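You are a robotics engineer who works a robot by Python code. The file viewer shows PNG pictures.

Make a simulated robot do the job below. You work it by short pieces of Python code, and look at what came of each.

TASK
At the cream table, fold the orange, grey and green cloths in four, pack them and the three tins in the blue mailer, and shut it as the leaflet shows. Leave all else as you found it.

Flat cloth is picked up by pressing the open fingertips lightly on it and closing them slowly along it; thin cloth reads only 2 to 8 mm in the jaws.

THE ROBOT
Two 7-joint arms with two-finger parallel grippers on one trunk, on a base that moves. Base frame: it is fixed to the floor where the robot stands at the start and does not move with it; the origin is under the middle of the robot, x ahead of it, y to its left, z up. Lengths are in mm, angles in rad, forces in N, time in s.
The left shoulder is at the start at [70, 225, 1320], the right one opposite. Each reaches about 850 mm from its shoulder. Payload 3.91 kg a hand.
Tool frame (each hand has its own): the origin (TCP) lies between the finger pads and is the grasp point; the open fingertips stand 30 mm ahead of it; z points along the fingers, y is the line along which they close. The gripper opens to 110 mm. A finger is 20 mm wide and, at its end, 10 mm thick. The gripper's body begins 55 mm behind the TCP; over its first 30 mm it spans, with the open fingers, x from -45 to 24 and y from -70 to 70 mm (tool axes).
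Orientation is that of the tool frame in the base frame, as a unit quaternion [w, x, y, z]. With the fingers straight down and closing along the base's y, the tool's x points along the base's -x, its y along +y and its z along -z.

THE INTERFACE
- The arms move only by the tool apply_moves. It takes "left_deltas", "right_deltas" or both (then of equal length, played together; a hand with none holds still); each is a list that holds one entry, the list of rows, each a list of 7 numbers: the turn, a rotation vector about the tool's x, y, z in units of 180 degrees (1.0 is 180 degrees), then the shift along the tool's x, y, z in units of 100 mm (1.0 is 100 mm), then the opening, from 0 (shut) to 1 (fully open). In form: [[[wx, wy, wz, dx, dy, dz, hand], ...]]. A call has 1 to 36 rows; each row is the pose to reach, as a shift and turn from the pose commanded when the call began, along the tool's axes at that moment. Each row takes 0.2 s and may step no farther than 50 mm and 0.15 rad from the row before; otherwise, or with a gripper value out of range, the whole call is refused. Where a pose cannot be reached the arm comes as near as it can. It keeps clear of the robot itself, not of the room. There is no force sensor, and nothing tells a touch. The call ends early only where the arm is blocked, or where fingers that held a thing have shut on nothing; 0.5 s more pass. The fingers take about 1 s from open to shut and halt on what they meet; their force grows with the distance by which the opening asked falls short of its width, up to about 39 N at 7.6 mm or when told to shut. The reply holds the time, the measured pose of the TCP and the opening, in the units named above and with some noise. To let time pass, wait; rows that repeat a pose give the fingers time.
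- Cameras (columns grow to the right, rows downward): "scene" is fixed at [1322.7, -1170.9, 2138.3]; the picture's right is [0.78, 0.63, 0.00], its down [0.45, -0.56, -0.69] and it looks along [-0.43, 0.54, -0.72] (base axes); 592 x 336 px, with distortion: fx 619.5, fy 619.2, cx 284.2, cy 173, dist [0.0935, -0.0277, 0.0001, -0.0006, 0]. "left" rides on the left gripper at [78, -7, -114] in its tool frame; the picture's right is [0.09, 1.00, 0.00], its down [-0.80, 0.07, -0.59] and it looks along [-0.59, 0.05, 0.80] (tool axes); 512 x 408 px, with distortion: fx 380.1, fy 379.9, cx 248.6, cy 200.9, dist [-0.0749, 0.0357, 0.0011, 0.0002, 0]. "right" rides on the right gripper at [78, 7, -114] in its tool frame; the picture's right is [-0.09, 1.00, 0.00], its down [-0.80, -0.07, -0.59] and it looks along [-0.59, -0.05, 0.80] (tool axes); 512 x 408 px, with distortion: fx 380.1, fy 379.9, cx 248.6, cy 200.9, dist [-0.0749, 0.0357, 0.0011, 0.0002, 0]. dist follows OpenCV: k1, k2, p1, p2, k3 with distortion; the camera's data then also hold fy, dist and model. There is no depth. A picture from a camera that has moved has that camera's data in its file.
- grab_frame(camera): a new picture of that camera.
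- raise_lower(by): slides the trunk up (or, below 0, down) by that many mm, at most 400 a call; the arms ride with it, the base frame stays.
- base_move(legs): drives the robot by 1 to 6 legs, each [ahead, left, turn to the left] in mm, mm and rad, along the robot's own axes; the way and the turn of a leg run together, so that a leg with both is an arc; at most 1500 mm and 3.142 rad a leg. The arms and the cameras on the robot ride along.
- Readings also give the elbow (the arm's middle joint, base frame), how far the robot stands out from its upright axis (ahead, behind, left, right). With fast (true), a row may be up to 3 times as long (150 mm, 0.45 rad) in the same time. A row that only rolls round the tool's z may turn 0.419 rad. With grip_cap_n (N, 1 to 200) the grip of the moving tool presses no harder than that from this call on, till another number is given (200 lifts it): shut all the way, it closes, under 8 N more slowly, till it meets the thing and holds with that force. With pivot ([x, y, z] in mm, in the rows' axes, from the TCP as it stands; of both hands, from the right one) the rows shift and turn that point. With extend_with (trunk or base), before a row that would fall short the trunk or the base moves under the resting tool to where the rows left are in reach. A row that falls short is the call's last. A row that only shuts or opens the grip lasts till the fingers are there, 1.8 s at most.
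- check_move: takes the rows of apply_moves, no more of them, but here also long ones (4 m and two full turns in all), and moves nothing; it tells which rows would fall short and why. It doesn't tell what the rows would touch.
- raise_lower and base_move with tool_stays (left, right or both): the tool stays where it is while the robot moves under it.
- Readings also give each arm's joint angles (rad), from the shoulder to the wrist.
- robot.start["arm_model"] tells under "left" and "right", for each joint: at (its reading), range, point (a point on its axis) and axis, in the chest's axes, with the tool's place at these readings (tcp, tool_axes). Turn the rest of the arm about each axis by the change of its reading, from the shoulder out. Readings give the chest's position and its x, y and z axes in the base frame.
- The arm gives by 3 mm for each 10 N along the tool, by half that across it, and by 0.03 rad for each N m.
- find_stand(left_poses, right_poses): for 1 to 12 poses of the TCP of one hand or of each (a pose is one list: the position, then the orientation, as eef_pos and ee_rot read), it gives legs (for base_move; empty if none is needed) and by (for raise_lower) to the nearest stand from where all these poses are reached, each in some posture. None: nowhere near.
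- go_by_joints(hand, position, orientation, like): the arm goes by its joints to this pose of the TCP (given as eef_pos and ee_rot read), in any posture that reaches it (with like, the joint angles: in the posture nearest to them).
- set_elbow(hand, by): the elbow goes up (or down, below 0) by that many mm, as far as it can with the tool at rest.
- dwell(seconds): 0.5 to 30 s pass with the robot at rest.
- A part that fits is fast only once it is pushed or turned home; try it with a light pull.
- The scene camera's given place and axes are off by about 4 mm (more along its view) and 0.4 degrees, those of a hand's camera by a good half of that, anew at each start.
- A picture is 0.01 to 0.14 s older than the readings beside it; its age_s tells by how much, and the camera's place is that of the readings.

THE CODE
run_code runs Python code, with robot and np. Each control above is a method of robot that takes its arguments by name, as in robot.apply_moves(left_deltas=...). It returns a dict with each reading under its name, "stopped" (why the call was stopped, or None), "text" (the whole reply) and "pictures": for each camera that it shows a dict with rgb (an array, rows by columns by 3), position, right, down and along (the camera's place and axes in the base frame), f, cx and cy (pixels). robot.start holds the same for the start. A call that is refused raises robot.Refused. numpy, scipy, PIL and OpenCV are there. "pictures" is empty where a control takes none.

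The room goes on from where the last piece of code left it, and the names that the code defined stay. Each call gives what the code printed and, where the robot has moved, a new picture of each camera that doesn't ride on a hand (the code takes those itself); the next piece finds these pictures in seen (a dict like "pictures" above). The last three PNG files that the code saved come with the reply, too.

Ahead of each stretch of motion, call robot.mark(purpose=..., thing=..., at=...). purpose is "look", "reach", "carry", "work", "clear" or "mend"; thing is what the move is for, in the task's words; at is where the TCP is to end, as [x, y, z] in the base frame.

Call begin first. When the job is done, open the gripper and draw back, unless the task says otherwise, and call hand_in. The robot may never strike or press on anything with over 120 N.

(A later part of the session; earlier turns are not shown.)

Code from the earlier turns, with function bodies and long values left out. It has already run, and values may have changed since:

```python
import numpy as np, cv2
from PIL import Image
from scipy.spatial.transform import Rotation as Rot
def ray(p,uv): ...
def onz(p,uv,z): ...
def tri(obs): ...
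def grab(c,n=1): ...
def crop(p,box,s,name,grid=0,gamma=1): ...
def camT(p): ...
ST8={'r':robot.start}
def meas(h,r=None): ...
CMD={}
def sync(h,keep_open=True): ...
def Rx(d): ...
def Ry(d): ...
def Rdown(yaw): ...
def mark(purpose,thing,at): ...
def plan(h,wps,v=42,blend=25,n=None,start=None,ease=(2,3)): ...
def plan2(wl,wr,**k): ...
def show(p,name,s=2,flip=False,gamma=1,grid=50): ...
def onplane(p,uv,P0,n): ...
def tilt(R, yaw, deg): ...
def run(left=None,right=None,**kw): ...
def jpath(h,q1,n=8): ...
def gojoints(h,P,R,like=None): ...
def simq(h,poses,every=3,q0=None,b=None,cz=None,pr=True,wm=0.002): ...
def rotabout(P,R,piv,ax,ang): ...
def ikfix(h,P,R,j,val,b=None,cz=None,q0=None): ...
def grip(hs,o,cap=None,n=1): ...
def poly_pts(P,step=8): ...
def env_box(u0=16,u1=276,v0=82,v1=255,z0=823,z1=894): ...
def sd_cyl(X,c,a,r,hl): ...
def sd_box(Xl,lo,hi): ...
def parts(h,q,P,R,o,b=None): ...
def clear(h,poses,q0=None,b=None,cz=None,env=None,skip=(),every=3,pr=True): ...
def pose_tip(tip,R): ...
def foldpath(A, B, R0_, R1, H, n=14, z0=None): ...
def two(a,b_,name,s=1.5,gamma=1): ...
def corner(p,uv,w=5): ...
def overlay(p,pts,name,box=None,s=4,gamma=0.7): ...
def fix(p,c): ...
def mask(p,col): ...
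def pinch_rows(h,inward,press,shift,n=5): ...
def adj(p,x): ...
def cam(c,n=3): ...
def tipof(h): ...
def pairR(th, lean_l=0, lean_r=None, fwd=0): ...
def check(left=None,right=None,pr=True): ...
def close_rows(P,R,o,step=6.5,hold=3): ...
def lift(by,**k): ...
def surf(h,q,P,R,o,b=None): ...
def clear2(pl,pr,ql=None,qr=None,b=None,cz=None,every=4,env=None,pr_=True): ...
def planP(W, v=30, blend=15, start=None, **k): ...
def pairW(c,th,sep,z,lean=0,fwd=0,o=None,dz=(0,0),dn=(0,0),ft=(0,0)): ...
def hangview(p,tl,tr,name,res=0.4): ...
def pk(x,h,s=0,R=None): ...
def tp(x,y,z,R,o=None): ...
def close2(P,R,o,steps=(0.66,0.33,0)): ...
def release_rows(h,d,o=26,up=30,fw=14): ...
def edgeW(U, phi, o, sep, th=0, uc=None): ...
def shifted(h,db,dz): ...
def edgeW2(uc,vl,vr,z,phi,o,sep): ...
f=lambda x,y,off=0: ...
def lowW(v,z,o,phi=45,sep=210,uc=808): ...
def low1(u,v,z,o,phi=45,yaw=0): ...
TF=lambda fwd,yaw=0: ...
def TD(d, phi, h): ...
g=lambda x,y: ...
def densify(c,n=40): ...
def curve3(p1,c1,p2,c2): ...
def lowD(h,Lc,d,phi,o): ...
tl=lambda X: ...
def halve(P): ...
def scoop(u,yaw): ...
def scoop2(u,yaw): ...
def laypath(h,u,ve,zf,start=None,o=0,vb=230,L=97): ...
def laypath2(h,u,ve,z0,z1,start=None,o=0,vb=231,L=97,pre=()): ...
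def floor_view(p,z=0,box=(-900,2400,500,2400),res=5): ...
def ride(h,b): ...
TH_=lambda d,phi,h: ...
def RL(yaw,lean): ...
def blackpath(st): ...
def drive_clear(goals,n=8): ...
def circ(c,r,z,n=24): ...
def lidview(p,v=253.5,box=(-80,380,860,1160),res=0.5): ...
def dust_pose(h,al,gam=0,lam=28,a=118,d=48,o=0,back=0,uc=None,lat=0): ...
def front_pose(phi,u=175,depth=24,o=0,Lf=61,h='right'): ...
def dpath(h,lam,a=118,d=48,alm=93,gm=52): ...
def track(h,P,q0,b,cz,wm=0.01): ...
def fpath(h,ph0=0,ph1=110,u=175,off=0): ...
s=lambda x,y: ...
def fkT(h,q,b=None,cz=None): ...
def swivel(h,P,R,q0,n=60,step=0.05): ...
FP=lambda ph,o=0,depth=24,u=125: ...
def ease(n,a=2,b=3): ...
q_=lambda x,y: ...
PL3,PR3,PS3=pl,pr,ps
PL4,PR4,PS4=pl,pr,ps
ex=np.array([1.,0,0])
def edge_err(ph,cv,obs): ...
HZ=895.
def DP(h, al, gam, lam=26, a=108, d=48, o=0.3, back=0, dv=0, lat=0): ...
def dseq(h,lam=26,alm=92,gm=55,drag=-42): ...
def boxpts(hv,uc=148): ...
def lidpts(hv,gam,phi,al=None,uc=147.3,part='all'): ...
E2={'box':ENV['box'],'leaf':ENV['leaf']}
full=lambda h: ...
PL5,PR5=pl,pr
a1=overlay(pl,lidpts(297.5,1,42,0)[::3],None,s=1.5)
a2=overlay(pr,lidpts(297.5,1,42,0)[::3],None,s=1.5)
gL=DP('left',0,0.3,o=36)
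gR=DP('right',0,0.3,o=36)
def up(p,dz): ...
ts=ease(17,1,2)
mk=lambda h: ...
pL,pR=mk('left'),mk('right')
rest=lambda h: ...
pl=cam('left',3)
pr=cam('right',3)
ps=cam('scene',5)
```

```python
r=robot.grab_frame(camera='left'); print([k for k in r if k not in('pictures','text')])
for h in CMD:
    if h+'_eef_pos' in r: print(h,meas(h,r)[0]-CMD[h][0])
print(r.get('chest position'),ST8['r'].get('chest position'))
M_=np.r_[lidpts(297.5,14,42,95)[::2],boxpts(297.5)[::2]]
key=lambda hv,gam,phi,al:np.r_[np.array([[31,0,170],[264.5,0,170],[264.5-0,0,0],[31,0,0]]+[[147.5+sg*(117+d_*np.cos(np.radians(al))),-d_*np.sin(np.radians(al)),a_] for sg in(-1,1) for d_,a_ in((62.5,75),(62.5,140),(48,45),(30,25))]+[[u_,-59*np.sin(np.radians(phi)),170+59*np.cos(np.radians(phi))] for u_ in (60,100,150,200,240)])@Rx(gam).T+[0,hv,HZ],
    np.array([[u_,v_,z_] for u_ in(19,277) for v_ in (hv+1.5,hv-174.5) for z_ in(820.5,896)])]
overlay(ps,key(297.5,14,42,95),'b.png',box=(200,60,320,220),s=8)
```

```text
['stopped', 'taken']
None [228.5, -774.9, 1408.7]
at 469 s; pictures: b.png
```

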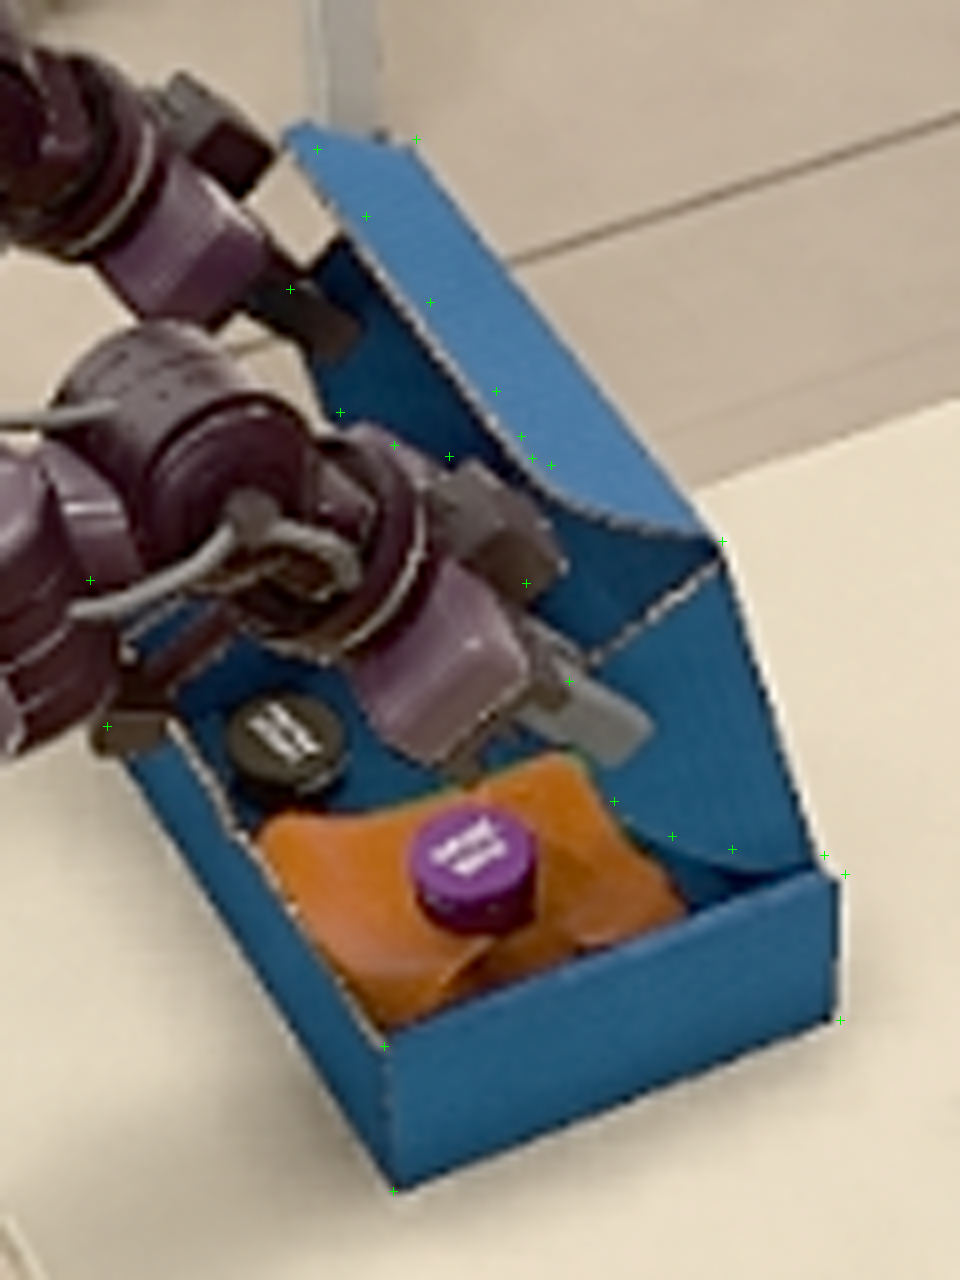

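```python
def tcp_now(h):
    p=camT(grab(h,1)); sg=-1 if h=='left' else 1
    return p['position']-CMD[h][1]@np.array([78,sg*7,-114.])
for h in CMD: print(h,tcp_now(h)-CMD[h][0],tcp_now(h)-meas(h)[0])
```

```text
left [ 1.16 -3.93  3.23] [0.24 0.23 0.85]
right [-0.36 -3.08  0.53] [-0.4  -0.3   0.35]
at 469 s; pictures: none, as the robot has not moved
```

```python
TAB=np.array([[u_,v_,820.5] for u_ in np.linspace(5,420,84) for v_ in np.linspace(0,200,41)])
ts=ease(11,1,2)
mk=lambda h:[up(DP(h,95,14+40*t_,dv=-40*t_,o=0.4),0.8*(1-t_)+2.0*np.sin(np.pi*min(1,t_*1.0))**0.5+0.5*t_) for t_ in ts]
pL,pR=mk('left'),mk('right')
clear2(pL,pR,every=5,env={'box':boxpts(257.5),'table':TAB})
ok=check(pL,pR)
```

```text
0 [  36.  198. 1008.] [ 0.19  0.19 -0.59  1.63  0.4  -1.05  0.32] e 0.0 m 0.59
   5 [ 36. 145. 969.] [ 0.02  0.32 -0.83  1.62  0.71 -0.52  0.39] e 0.0 m 0.73
   10 [ 36. 113. 926.] [-0.03  0.25 -0.92  1.33  0.9  -0.    0.51] e 0.0 m 0.57
left rows 11 clear {'box': (13.9, 'f+', 10), 'table': (23.3, 'cam', 10)} min margin 0.57 max err 0.0 j6min -1.05
   0 [ 259.  198. 1008.] [ 0.16  0.18 -0.55  1.64  0.38 -1.05  0.31] e 0.0 m 0.59
   5 [259. 145. 969.] [-0.01  0.32 -0.77  1.64  0.68 -0.51  0.37] e 0.0 m 0.72
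   10 [259. 113. 926.] [-0.06  0.25 -0.86  1.35  0.86  0.02  0.5 ] e 0.0 m 0.6
right rows 11 clear {'box': (13.8, 'f-', 10), 'table': (23.3, 'cam', 10)} min margin 0.59 max err 0.0 j6min -1.05
arm-arm (79.9, 'j6', 10) camera index -1.0 -1.0
every row is in reach
at 469 s; pictures: scene
```

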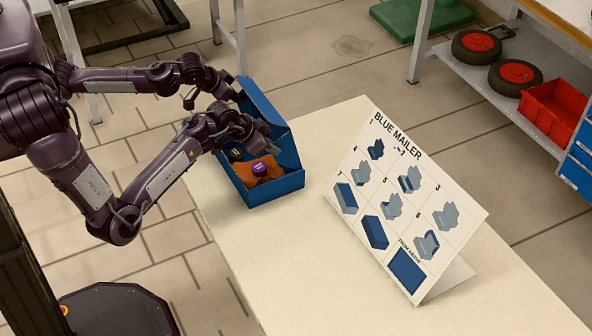

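```python
mark('work','blue mailer lid',pL[-1][0])
run(pL,pR)
pl=cam('left',3); pr=cam('right',3); ps=cam('scene',7)
two(pl,pr,'a.png',gamma=0.6); overlay(ps,key(257.5,54,45,95),'b.png',box=(180,90,310,225),s=8)
```

```text
left pos [ 36.86 107.85 929.1 ] err [ 1.03 -4.65  3.55] rot err [-0.1 -0.3  0.3] open 2.6 elbow [-136.17 -324.45 1114.  ] q [-0.072, 0.248, -0.864, 1.375, 0.869, 0.014, 0.478]
right pos [258.9  109.92 926.3 ] err [-0.27 -2.58  0.75] rot err [ 0.1  0.3 -0. ] open 2.3 elbow [ 429.18 -323.15 1114.  ] q [-0.072, 0.241, -0.852, 1.36, 0.86, 0.03, 0.483]
t 471.8 base [ 146.61 -384.4 ] 90.25 chest z 1408.7 stopped None
at 472 s; pictures: scene, a.png, b.png
```

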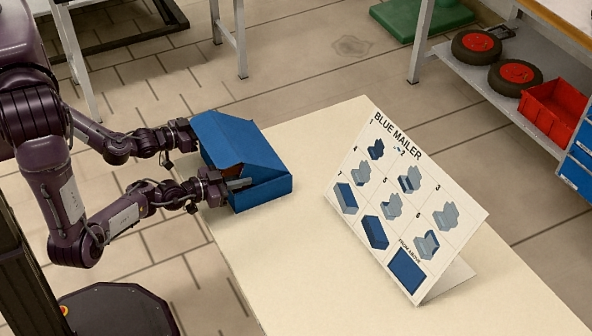

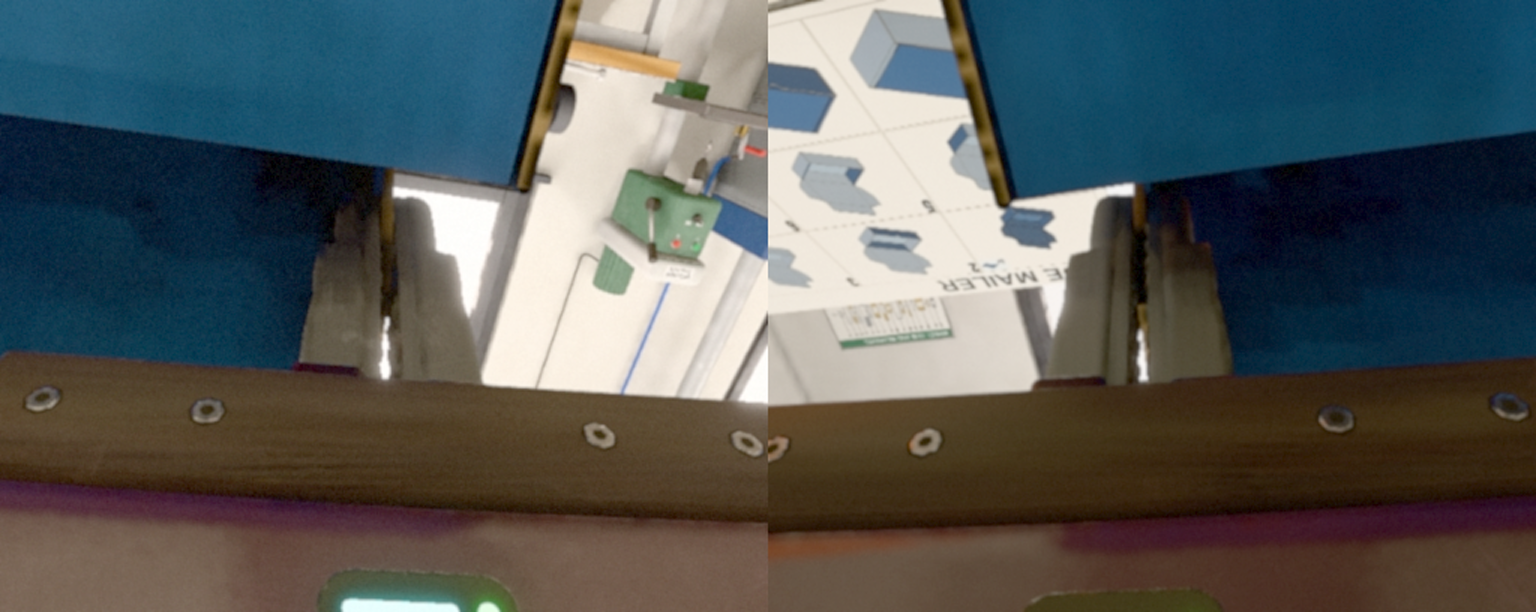

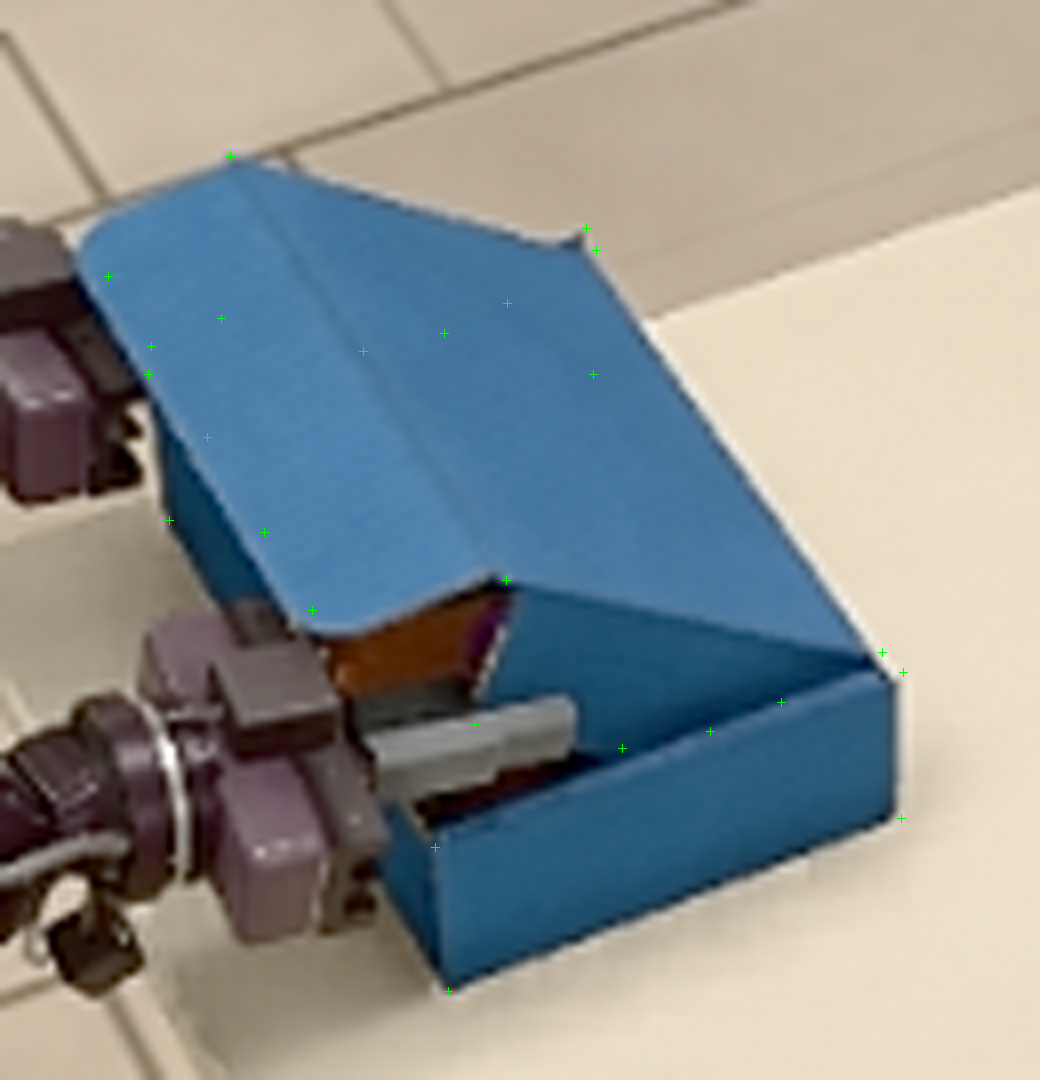

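```python
for h in CMD: sync(h)
PS6=ps
w_=lambda x,y:(180+x/8-0.5,90+y/8-0.5)
print('feet',onz(ps,w_(450,988),820.5),onz(ps,w_(897,815),820.5),'rim',onz(ps,w_(435,830),896),onz(ps,w_(897,680),896))
print('crease R',onplane(ps,w_(503,578),[264.5,0,0],ex),'crease L',onplane(ps,w_(235,160),[31,0,0],ex))
print('L front corner',onz(pl,f(527,190),896),'R',onz(pr,g(1003,205),896))
HV=255.5
def lidgeo(beta,phi,r,hv=None):
    hv=HV if hv is None else hv
    b_=np.radians(beta); d_=np.radians(beta-phi)
    C=np.array([170*np.cos(b_),170*np.sin(b_)]); t_=np.array([np.cos(d_),np.sin(d_)]); n_=np.array([-t_[1],t_[0]])
    return C,C+r*t_+1.3*n_,C+59*t_+1.3*n_
def Bpose(xz,tau,o=60,u=148):
    # front finger's inner tip edge at (x ahead of hinge, z above hinge)
    R=TF(tau,180); t_=np.radians(tau); c=np.array(xz)+o/2*np.array([-np.cos(t_),np.sin(t_)])
    return tp(u,HV-c[0],HZ+c[1],R,o)
C,B,T=lidgeo(36,47,35); print(C,B,T)
P,R,o=CMD['right']; st=[P,R,15]
hov=Bpose(B+[2,20],14)
wr=[(P-R[:,2]*48,R,15),tp(278,38,985,tilt(Rdown(130),90,55),45),(hov[0]+[45,-12,14],tilt(Rdown(170),90,24),60),hov]
pR=plan('right',wr,start=st,blend=28)
envs={'box':boxpts(HV),'lid':lidpts(HV,54,47,90),'table':TAB}
clear2([tuple(CMD['left'])],pR,every=3,env=envs,pr_=False)
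clear('right',pR[2:],every=2,env=envs)
ok=check(right=pR)
```

```text
feet [275.75  84.24 820.5 ] [275.01 258.4  820.5 ] rim [269.95  85.97 896.  ] [279.07 255.54 896.  ]
crease R [264.5  118.76 996.44] crease L [ 31.   121.28 992.86]
L front corner [ 17.36  85.35 896.  ] R [279.41  85.94 896.  ]
[137.53  99.92] [172.14  94.52] [195.7   89.94]
left rows 18 clear {'box': (17.3, 'f+', 17), 'lid': (-6.4, 'f+', 0), 'table': (27.8, 'cam', 0)} min margin 0.6 max err 0.0 j6min 0.02
right rows 18 clear {'box': (16.7, 'f-', 0), 'lid': (1.9, 'f-', 0), 'table': (33.5, 'cam', 0)} min margin 0.28 max err 0.0 j6min -1.73
arm-arm (45.1, 'f+', 17) camera index 0.13 -1.41
   0 [261.  53. 948.] [-0.2   0.4  -0.92  1.64  0.9  -0.1   0.29] e 0.0 m 0.56
   2 [267.  38. 968.] [-0.22  0.52 -0.94  1.84  0.88 -0.31  0.03] e 0.0 m 0.59
   4 [274.  24. 988.] [-0.23  0.61 -0.95  2.    0.89 -0.53 -0.24] e 0.0 m 0.51
   6 [ 270.   21. 1008.] [-0.18  0.62 -0.95  2.11  0.88 -0.78 -0.51] e 0.0 m 0.4
   8 [ 244.   45. 1026.] [-0.04  0.56 -0.9   2.12  0.69 -1.1  -0.64] e 0.0 m 0.4
   10 [ 218.   69. 1043.] [ 0.06  0.39 -0.77  2.06  0.41 -1.39 -0.75] e 0.0 m 0.46
   12 [ 189.   91. 1057.] [ 0.19  0.19 -0.7   1.91  0.25 -1.62 -0.93] e 0.0 m 0.38
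   14 [ 155.  101. 1048.] [ 0.26  0.03 -0.66  1.74  0.18 -1.71 -1.05] e 0.0 m 0.3
   15 [ 148.  103. 1046.] [ 0.27  0.   -0.65  1.7   0.16 -1.73 -1.08] e 0.0 m 0.28
right rows 16 clear {'box': (33.1, 'f+', 0), 'lid': (12.1, 'f+', 8), 'table': (86.3, 'cam', 0)} min margin 0.28 max err 0.0 j6min -1.73
every row is in reach
at 472 s; pictures: scene
```

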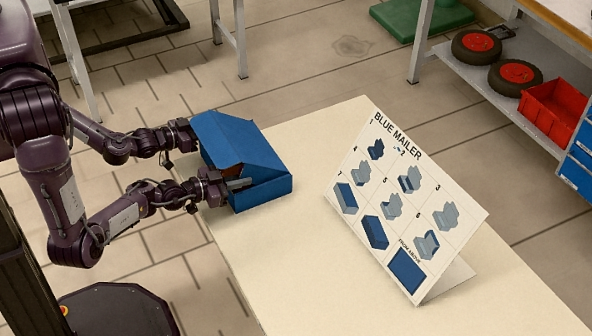

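```python
wr=[(P-R[:,2]*48,R,15),tp(284,30,1000,tilt(Rdown(130),90,55),45),(hov[0]+[45,-14,20],tilt(Rdown(170),90,24),60),hov]
pR=plan('right',wr,start=st,blend=28)
clear('right',pR[2:],pr=False,env=envs)
if check(right=pR):
    mark('clear','blue mailer dust flap',wr[0][0])
    grip(['right'],15)
    pr=cam('right',2); pl=cam('left',2); ps=cam('scene',5)
    two(pl,pr,'a.png',gamma=0.6); overlay(ps,key(HV,54,47,90),'b.png',box=(180,90,310,225),s=8)
```

```text
right rows 16 clear {'box': (36.2, 'f+', 0), 'lid': (13.8, 'f+', 3), 'table': (89.1, 'cam', 0)} min margin 0.28 max err 0.0 j6min -1.73
every row is in reach
right pos [259.05 111.53 926.  ] err [ 0.15  1.61 -0.3 ] rot err [0. 0. 0.] open 15.6 elbow [ 428.77 -322.24 1114.  ] q [-0.068, 0.239, -0.848, 1.356, 0.857, 0.028, 0.483]
t 473.1 base [ 146.61 -384.4 ] 90.25 chest z 1408.7 stopped None
at 473 s; pictures: scene, a.png, b.png
```

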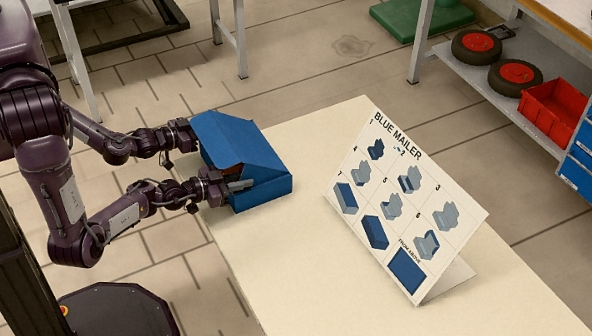

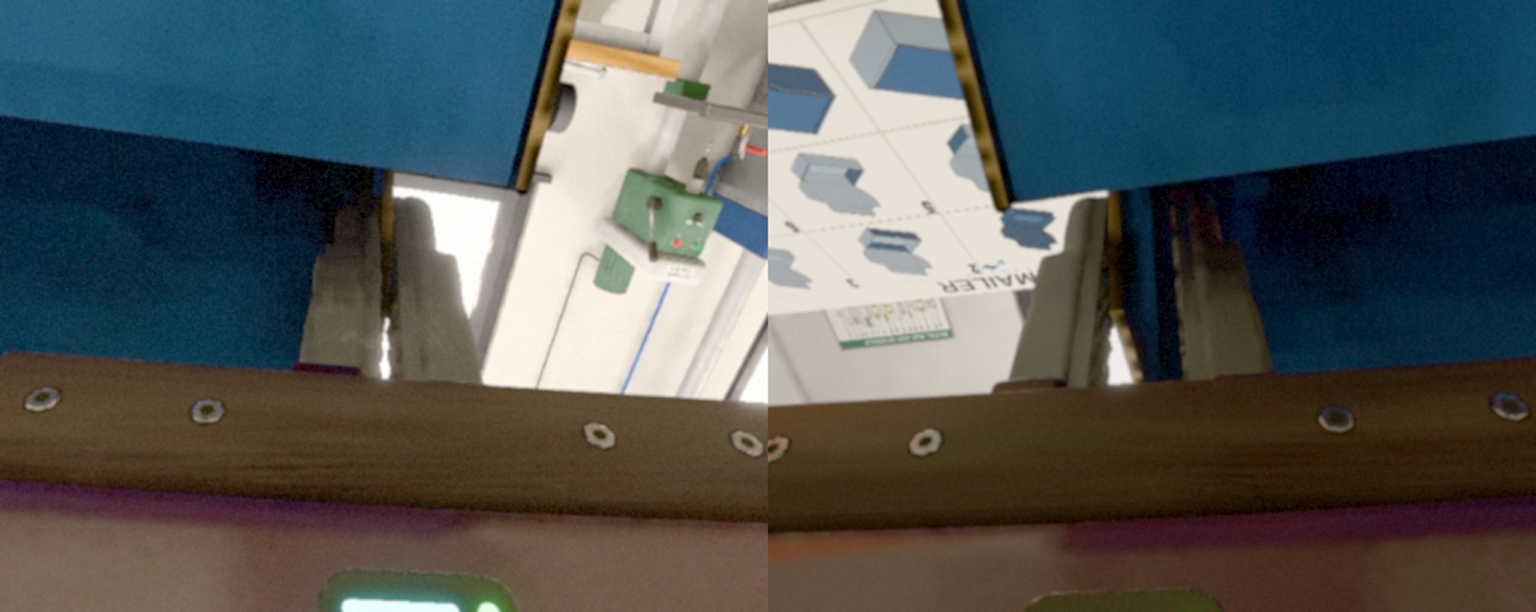

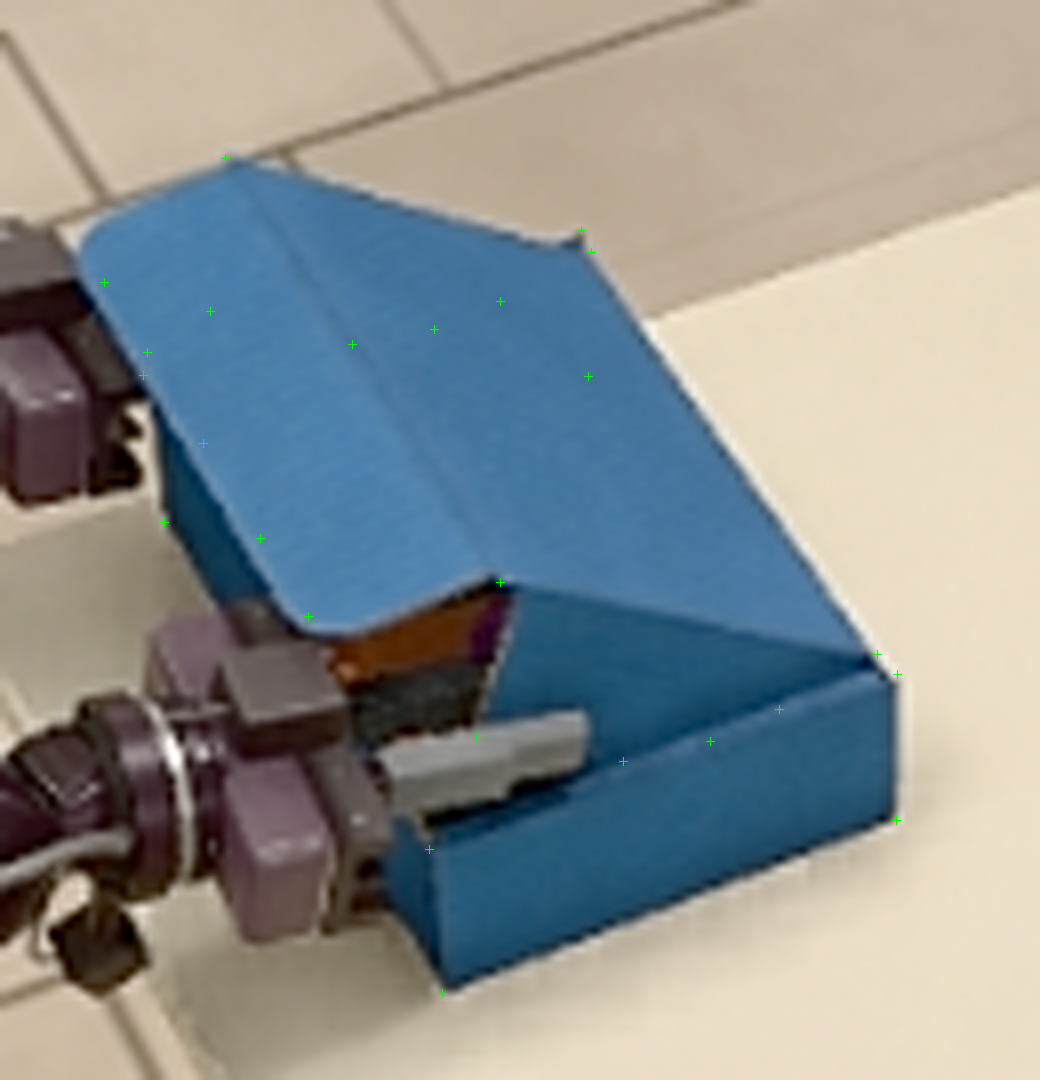

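```python
grip(['right'],28)
sync('right')
P,R,o=CMD['right']
wr=[(P-R[:,2]*48,R,28),tp(286,28,1000,tilt(Rdown(130),90,55),45),(hov[0]+[45,-14,20],tilt(Rdown(170),90,24),60),hov]
pR=plan('right',wr,blend=28)
clear('right',pR[2:],pr=False,env=envs)
if check(right=pR):
    mark('reach','blue mailer front flap',hov[0])
    run(right=pR)
pr=cam('right',5); pl=cam('left',2); ps=cam('scene',5); PR7,PS7=pr,ps
show(pr,'a.png',s=2.8,gamma=0.7,grid=20); overlay(ps,key(HV,54,47,90),'b.png',box=(180,90,310,225),s=8)
```

```text
right pos [258.09 112.19 925.9 ] err [-0.8   2.27 -0.4 ] rot err [-0.1 -0.  -0.1] open 27.6 elbow [ 428.36 -321.33 1114.  ] q [-0.066, 0.237, -0.848, 1.354, 0.857, 0.028, 0.483]
t 473.9 base [ 146.61 -384.4 ] 90.25 chest z 1408.7 stopped None
right rows 16 clear {'box': (35.4, 'f+', 0), 'lid': (14.6, 'f+', 3), 'table': (88.0, 'cam', 0)} min margin 0.28 max err 0.0 j6min -1.73
every row is in reach
right pos [ 147.44  103.15 1045.6 ] err [-0.56 -0.06 -0.29] rot err [ 0.  -0.2  0.2] open 60.6 elbow [ 363.44 -211.28 1127.  ] q [0.304, 0.014, -0.707, 1.693, 0.288, -1.735, -1.15]
t 478.0 base [ 146.7  -384.36] 90.25 chest z 1408.7 stopped None
at 478 s; pictures: scene, a.png, b.png
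```

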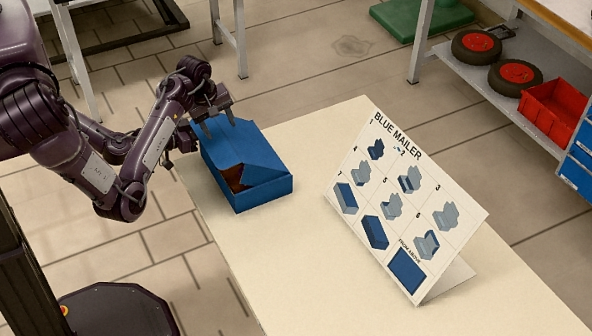

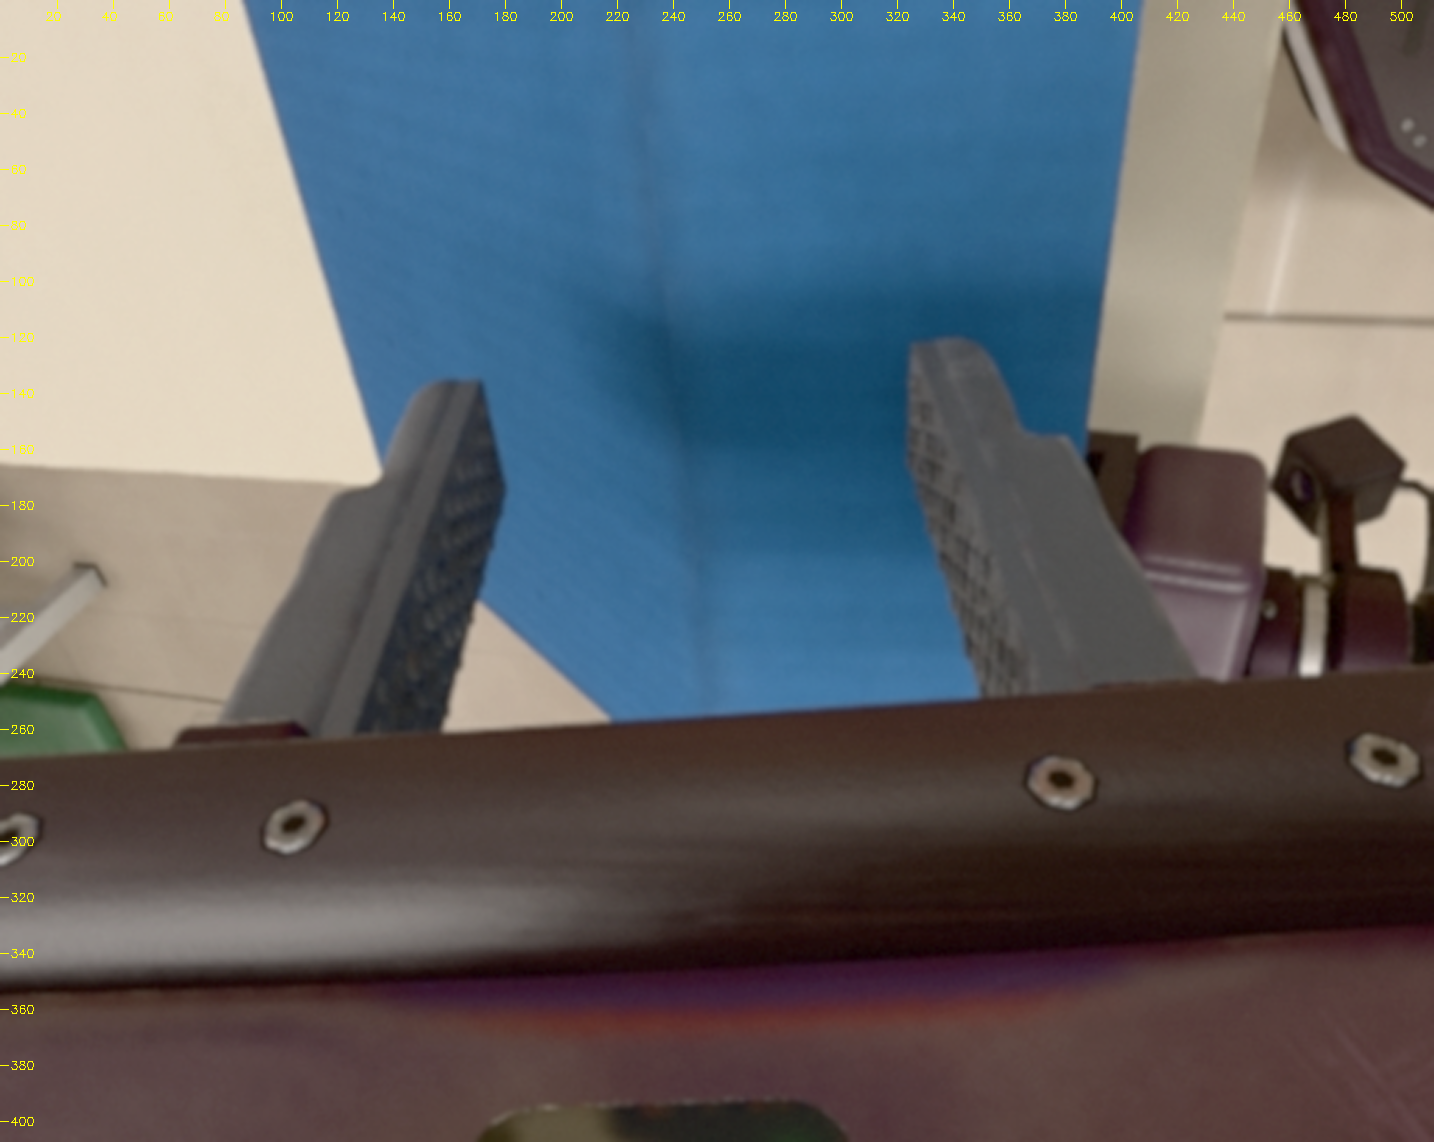

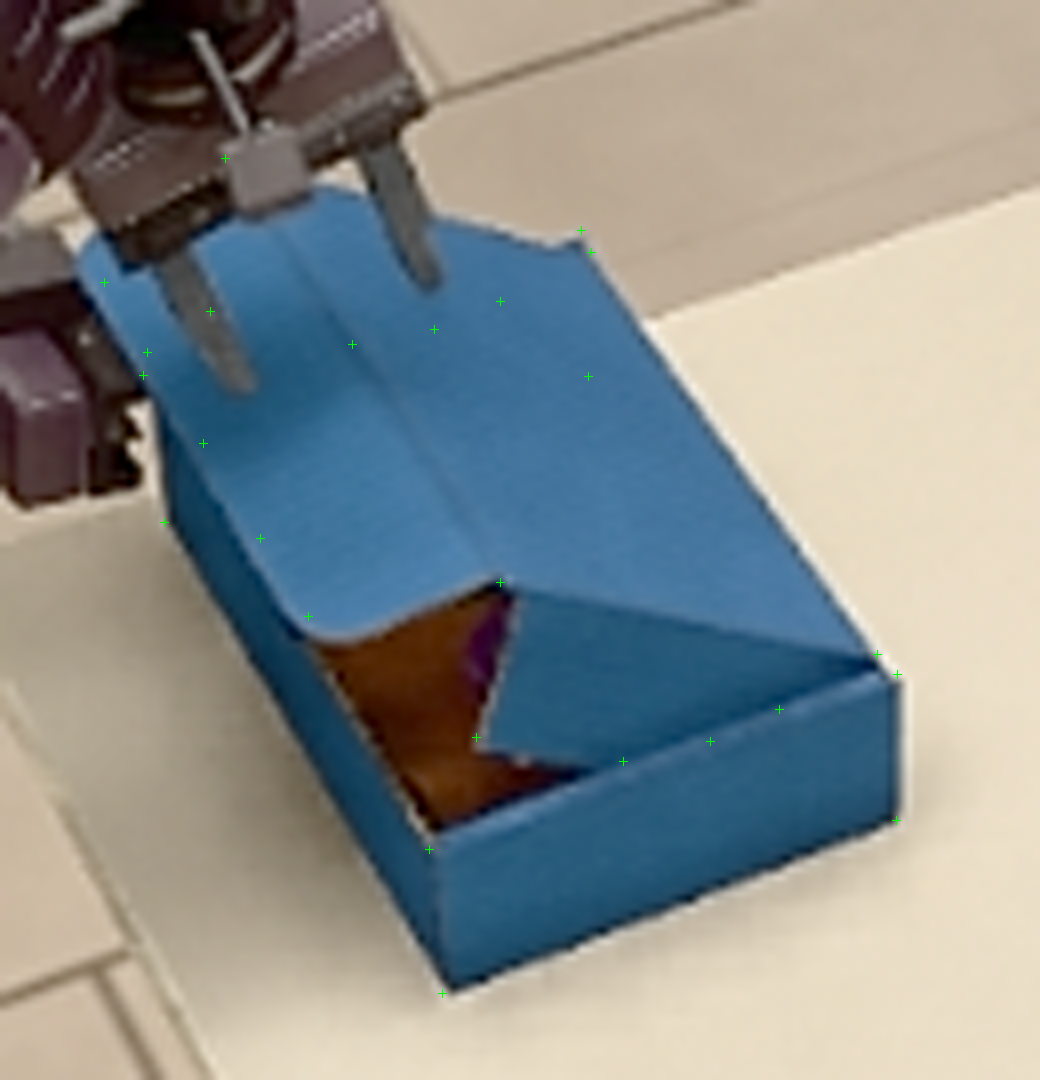

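```python
from scipy.optimize import least_squares
def linedist(p,px,v_,z_):
    d=ray(p,px)[0]; o=p['position']; n=np.cross(d,ex); n/=np.linalg.norm(n); return (np.array([0,v_,z_])-o)@n
def fitlid(p,rear,cre,tipe,hv0=255.5,b0=36,ph0=47,fixhv=False):
    def res(x):
        hv=hv0 if fixhv else x[0]
        C,B,T=lidgeo(x[1],x[2],35); Co=C+1.2*C/170*0+np.array([0.5,1.2])
        return [linedist(p,q,hv+1.5,895.5) for q in rear]+[linedist(p,q,hv-Co[0],HZ+Co[1]) for q in cre]+[linedist(p,q,hv-T[0],HZ+T[1]) for q in tipe]+[0.02*(x[0]-hv0)]
    r=least_squares(res,[hv0,b0,ph0]); return np.round(r.x,1),np.round(r.fun,1)
print(fitlid(PR7,[s(244,0),s(383,465)],[s(635,30),s(668,300),s(705,705)],[s(1142,2),s(1087,428)]))
print(fitlid(PR7,[s(244,0),s(383,465)],[s(635,30),s(668,300),s(705,705)],[s(1142,2),s(1087,428)],fixhv=True))
print(tri([(PR7,s(668,300)),(PS7,w_(370,375))]) if 0 else '')
for q in [s(244,0),s(383,465)]: print(onz(PR7,q,896))
for q in [s(635,30),s(705,705)]: print(onz(PR7,q,995))
for q in [s(1142,2),s(1087,428)]: print(onz(PR7,q,985),onz(PR7,q,980))
print(PR7['position'])
```

```text
(array([250.1,  38.3,  33.2]), array([ 3. ,  1.8,  2.2,  1.5,  2.7, -4.8, -5.2, -0.1]))
(array([255.5,  35.9,  30.8]), array([-1.4, -2.6,  2.8,  2.1,  3.3, -6.5, -7. ,  0. ]))

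[195.69 254.9  896.  ]
[ 57.84 253.44 896.  ]
[199.21 120.64 995.  ]
[ 65.32 121.2  995.  ]
[198.67  50.84 985.  ] [197.89  50.28 980.  ]
[131.83  50.38 985.  ] [129.07  49.81 980.  ]
[ 225.28   69.54 1154.4 ]
at 478 s; pictures: none, as the robot has not moved
```

```python
def trivz(obs):
    A=[];b=[]
    for p,px in obs:
        d=ray(p,px)[0]; n=np.cross(d,ex); n/=np.linalg.norm(n); A.append(n[1:]); b.append(n@p['position'])
    x=np.linalg.lstsq(np.array(A),np.array(b),rcond=None)[0]; return np.round(x,1),np.round(np.array(A)@x-b,1)
crop(PS7,(180,100,260,200),12,'b.png',grid=5,gamma=0.8)
print(PS7['position'])
print('tip',trivz([(PR7,s(1142,2)),(PR7,s(1087,428)),(PS7,w_(150,385)),(PS7,w_(262,565))]))
print('crease',trivz([(PR7,s(635,30)),(PR7,s(705,705)),(PS7,w_(330,305)),(PS7,w_(455,515))]))
print('rear',trivz([(PR7,s(244,0)),(PR7,s(383,465)),(PS7,w_(650,340)),(PS7,w_(840,605))]))
# earlier state: lid upright, flap at rest
print('tip4',trivz([(PL4,s(1124,725)),(PS4,q_(600,298)),(PS4,q_(672,388))]))
show(PL3,'a.png',s=2.8,gamma=0.6,grid=20)
```

```text
[1311.21 -293.85 2140.35]
tip (array([ 51.8, 995.4]), array([ 0.2, -0.2, -0.4,  0.4]))
crease (array([136.1, 947.6]), array([-0.3,  0.4,  1.6, -1.8]))
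rear (array([254. , 896.2]), array([ 0.6, -0.6, -0.2,  0.3]))
tip4 (array([ 250. , 1112.7]), array([-0. , -0.3,  0.3]))
at 478 s; pictures: b.png, a.png
```

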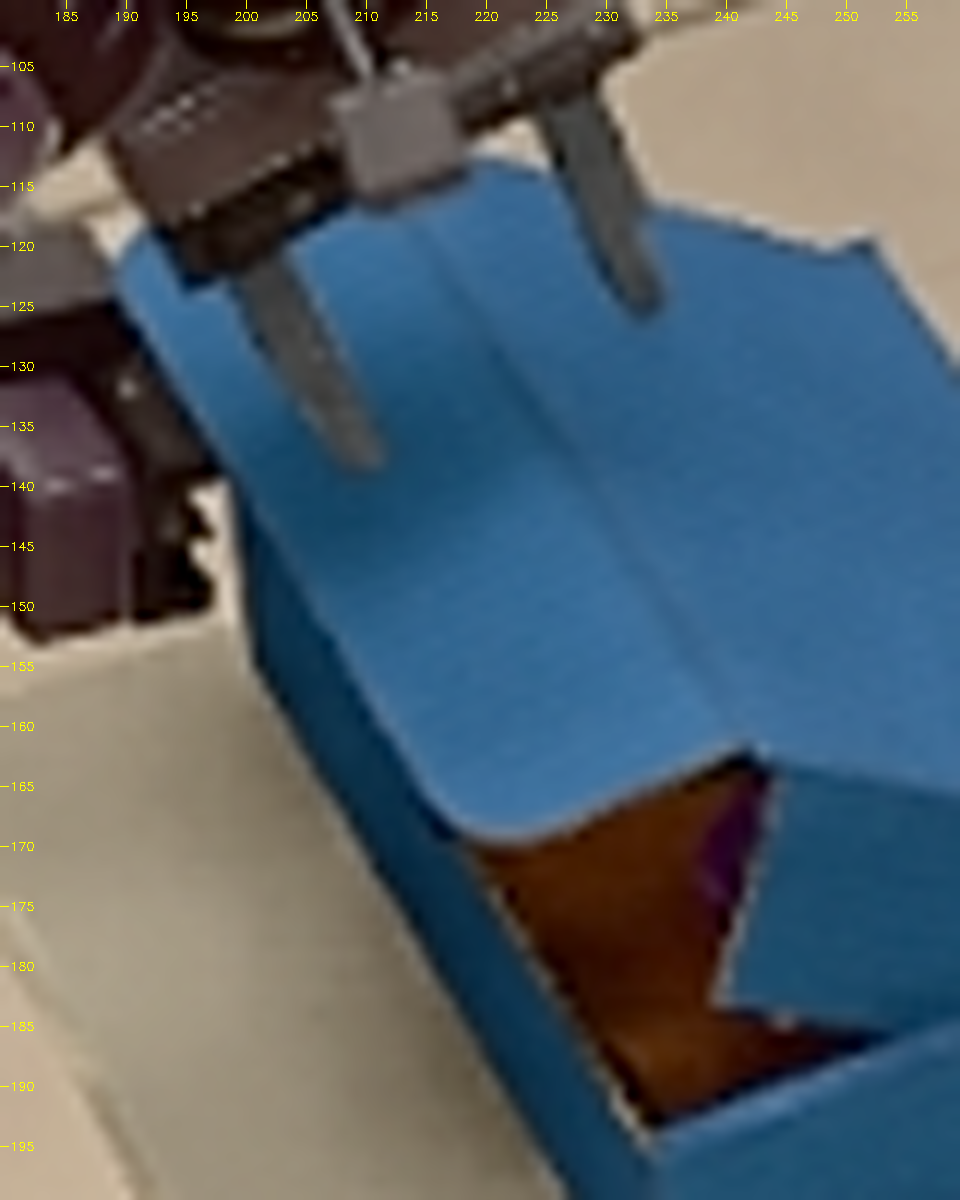

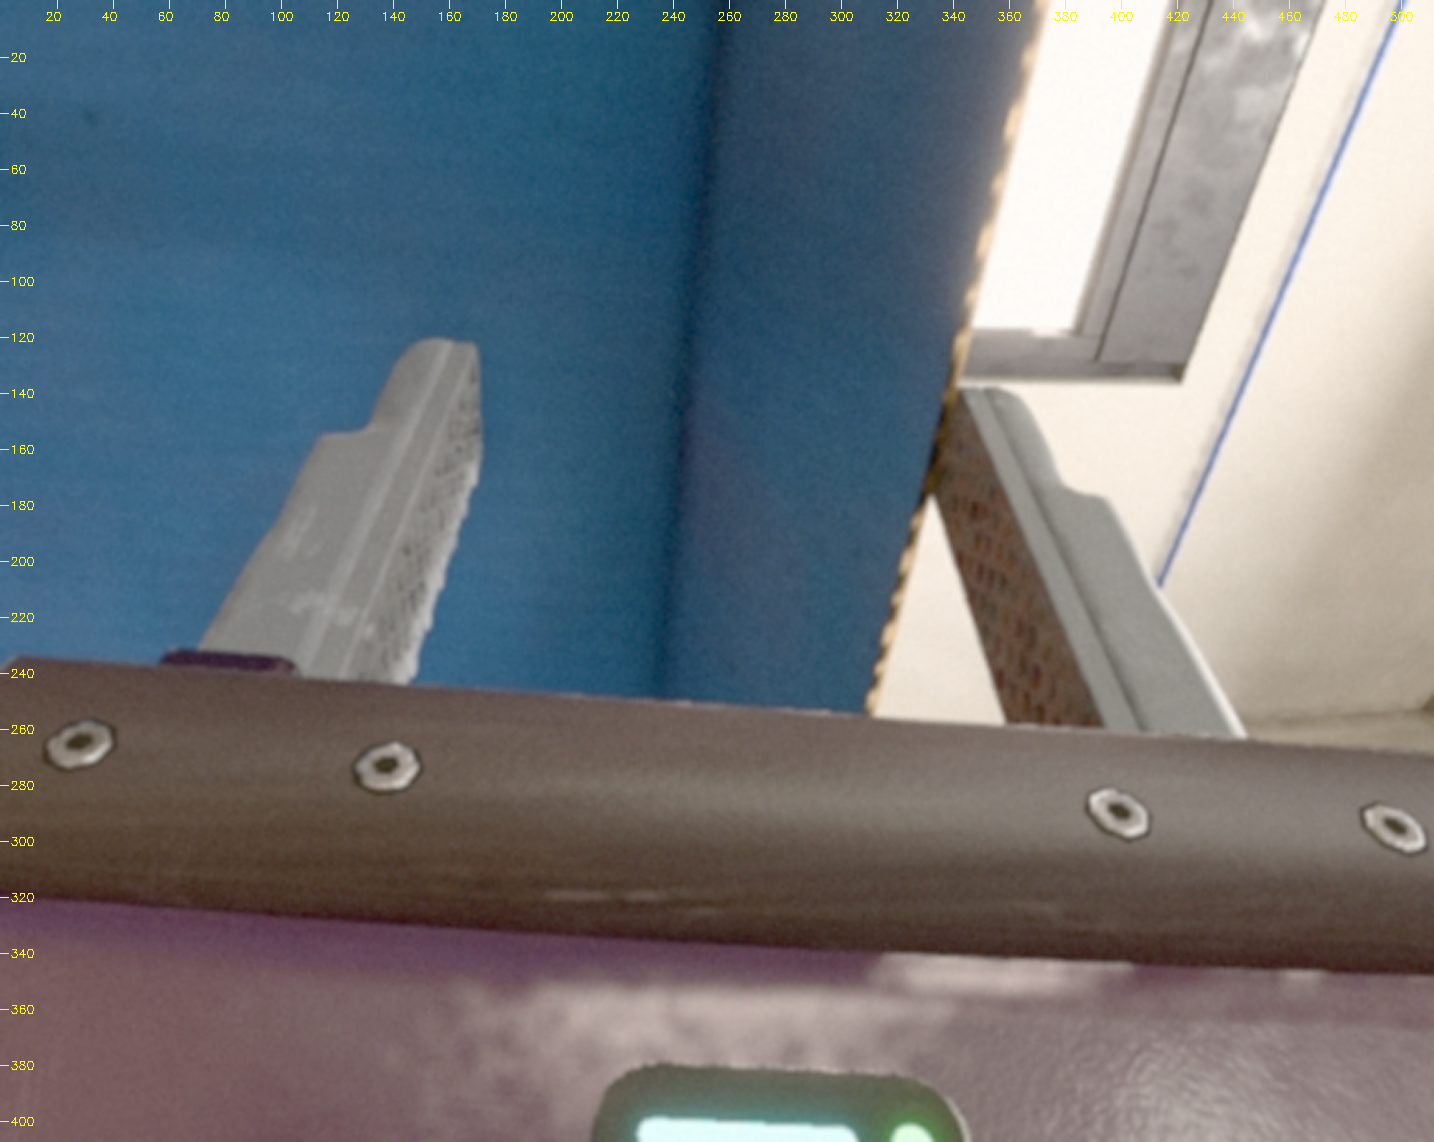

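```python
LF=66.
def lidgeo(beta,phi,r):
    b_=np.radians(beta); d_=np.radians(beta-phi)
    C=np.array([170*np.cos(b_),170*np.sin(b_)]); t_=np.array([np.cos(d_),np.sin(d_)]); n_=np.array([-t_[1],t_[0]])
    return C,C+r*t_+1.3*n_,C+LF*t_+1.3*n_
def lidpts(hv,gam,phi,al=None,uc=147.5):
    P=[(u_,0,a_) for u_ in np.linspace(uc-117,uc+117,40) for a_ in np.linspace(0,170,30)]
    for r_ in np.linspace(0,LF,14):
        w=111 if r_<LF-17 else 94+np.sqrt(max(17**2-(r_-LF+17)**2,0))
        P+=[(u_,-r_*np.sin(np.radians(phi)),170+r_*np.cos(np.radians(phi))) for u_ in np.linspace(uc-w,uc+w,45)]
    if al is not None:
        for d_ in np.linspace(0,62.5,11):
            for a_ in np.linspace(np.interp(d_,[0,30,48,62.5],[4,20,42,75]),163-d_*0.37,18):
                for sg in (-1,1): P.append((uc+sg*(117+d_*np.cos(np.radians(al))),-d_*np.sin(np.radians(al)),a_))
    return np.array(P)@Rx(gam).T+[0,hv,HZ]
print(fitlid(PR7,[s(244,0),s(383,465)],[s(655,30),s(685,300),s(715,705)],[s(1142,2),s(1087,428)]))
RB=38
tk=Bpose(lidgeo(36,47,RB)[1],12)
pT=plan('right',[tk],v=14,ease=(1,2)); print(len(pT),np.round(tk[0]-CMD['right'][0],1))
P,R,o=CMD['left']; stL=[P,R,28]
hovL=tp(13,190,918,Rdown(0),84)
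wl=[(P-R[:,2]*48,R,28),tp(-28,70,945,tilt(Rdown(50),90,52),45),tp(-25,160,945,tilt(Rdown(8),90,14),84),hovL]
pL=plan('left',wl,start=stL,blend=26)
n=len(pL); nd=6
dn=[Bpose(lidgeo(36-9*t_,47+8*t_,RB)[1],12+8*t_) for t_ in ease(nd,1,2)]
pR=[tk]*(n-nd-3)+dn+[dn[-1]]*3
print(n)
clear('left',pL[2:n-6],every=2,env={'box':boxpts(HV),'lid':lidpts(HV,52,52,88),'table':TAB})
clear('left',pL[n-6:]+[tp(15.5,190,892,Rdown(0),84)],q0=simq('left',pL[:n-6],pr=False)[-1][0],every=2,env={'lid':lidpts(HV,63,55,88)})
clear2(pL,pR,env={'table':TAB},pr_=False)
check(right=pT)
```

```text
(array([253. ,  37. ,  42.3]), array([ 0.6, -0.6, -0.2, -0.8,  1. ,  0.2, -0.2, -0. ]))
3 [  0.    0.3 -21.4]
19
   0 [ 26.  58. 943.] [-0.18  0.4  -0.92  1.62  0.89 -0.11  0.29] e 0.0 m 0.58
   2 [  6.  54. 950.] [-0.18  0.54 -0.92  1.78  0.81 -0.33  0.11] e 0.0 m 0.66
   4 [-14.  49. 958.] [-0.16  0.66 -0.91  1.9   0.72 -0.56 -0.05] e 0.0 m 0.61
   6 [-28.  54. 964.] [-0.1   0.76 -0.86  1.98  0.52 -0.78 -0.11] e 0.0 m 0.54
   8 [-27.  84. 967.] [-0.    0.73 -0.66  1.94 -0.1  -0.94  0.07] e 0.0 m 0.57
   10 [-26. 113. 970.] [ 0.13  0.53 -0.44  1.79 -0.74 -1.06  0.14] e 0.0 m 0.73
left rows 11 clear {'box': (26.4, 'f-', 1), 'lid': (23.6, 'body', 10), 'table': (80.9, 'cam', 0)} min margin 0.54 max err 0.0 j6min -1.06
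   0 [-26. 128. 972.] [ 0.22  0.41 -0.35  1.66 -0.99 -1.15  0.12] e 0.0 m 0.47
   2 [-18. 159. 969.] [ 0.46  0.2  -0.25  1.3  -1.34 -1.31  0.07] e 0.0 m 0.13
   4 [  8. 185. 952.] [ 0.67  0.09 -0.27  0.89 -1.29 -1.33 -0.1 ] e 0.0 m 0.18
   6 [ 16. 190. 922.] [ 0.71  0.08 -0.36  0.75 -1.1  -1.25 -0.26] e 0.0 m 0.36
left rows 7 clear {'lid': (3.0, 'f-', 6)} min margin 0.13 max err 0.0 j6min -1.33
left rows 19 clear {'table': (37.6, 'cam', 0)} min margin 0.13 max err 0.0 j6min -1.33
right rows 19 clear {'table': (130.6, 'f+', 18)} min margin 0.31 max err 0.0 j6min -1.7
arm-arm (43.8, 'f+', 0) camera index -1.33 -1.38
every row is in reach
at 478 s; pictures: scene
```

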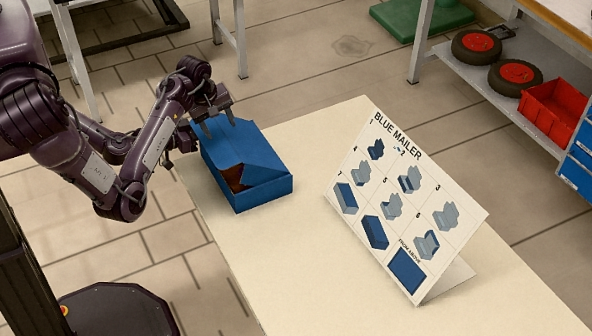

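```python
HV=254.5
tk=Bpose(lidgeo(36.5,47,RB)[1],12)
pT=plan('right',[tk],v=14,ease=(1,2))
if check(right=pT) and check(left=pL):
    mark('reach','blue mailer front flap',tk[0])
    run(right=pT)
    mark('clear','blue mailer dust flap',CMD['left'][0])
    grip(['left'],28)
pr=cam('right',4); pl=cam('left',2); ps=cam('scene',5); PR8,PS8=pr,ps
show(pr,'a.png',s=2.8,gamma=0.7,grid=20); crop(ps,(180,90,310,225),8,'b.png',grid=10,gamma=0.8); show(pl,'c.png',s=1.5,gamma=0.6)
```

```text
every row is in reach
every row is in reach
right pos [ 148.02  103.09 1026.8 ] err [ 0.02 -0.26  0.75] rot err [0.2 0.1 0.1] open 60.3 elbow [ 357.37 -217.3  1125.  ] q [0.281, -0.007, -0.679, 1.646, 0.279, -1.705, -1.169]
t 478.9 base [ 146.7  -384.36] 90.25 chest z 1408.7 stopped None
left pos [ 35.82 107.72 928.1 ] err [-1.03 -0.14 -1.  ] rot err [ 0.2  0.2 -0.5] open 28.6 elbow [-137.99 -325.27 1114.  ] q [-0.072, 0.253, -0.866, 1.374, 0.866, 0.023, 0.478]
t 479.7 base [ 146.61 -384.4 ] 90.25 chest z 1408.7 stopped None
at 480 s; pictures: scene, a.png, b.png, c.png
```

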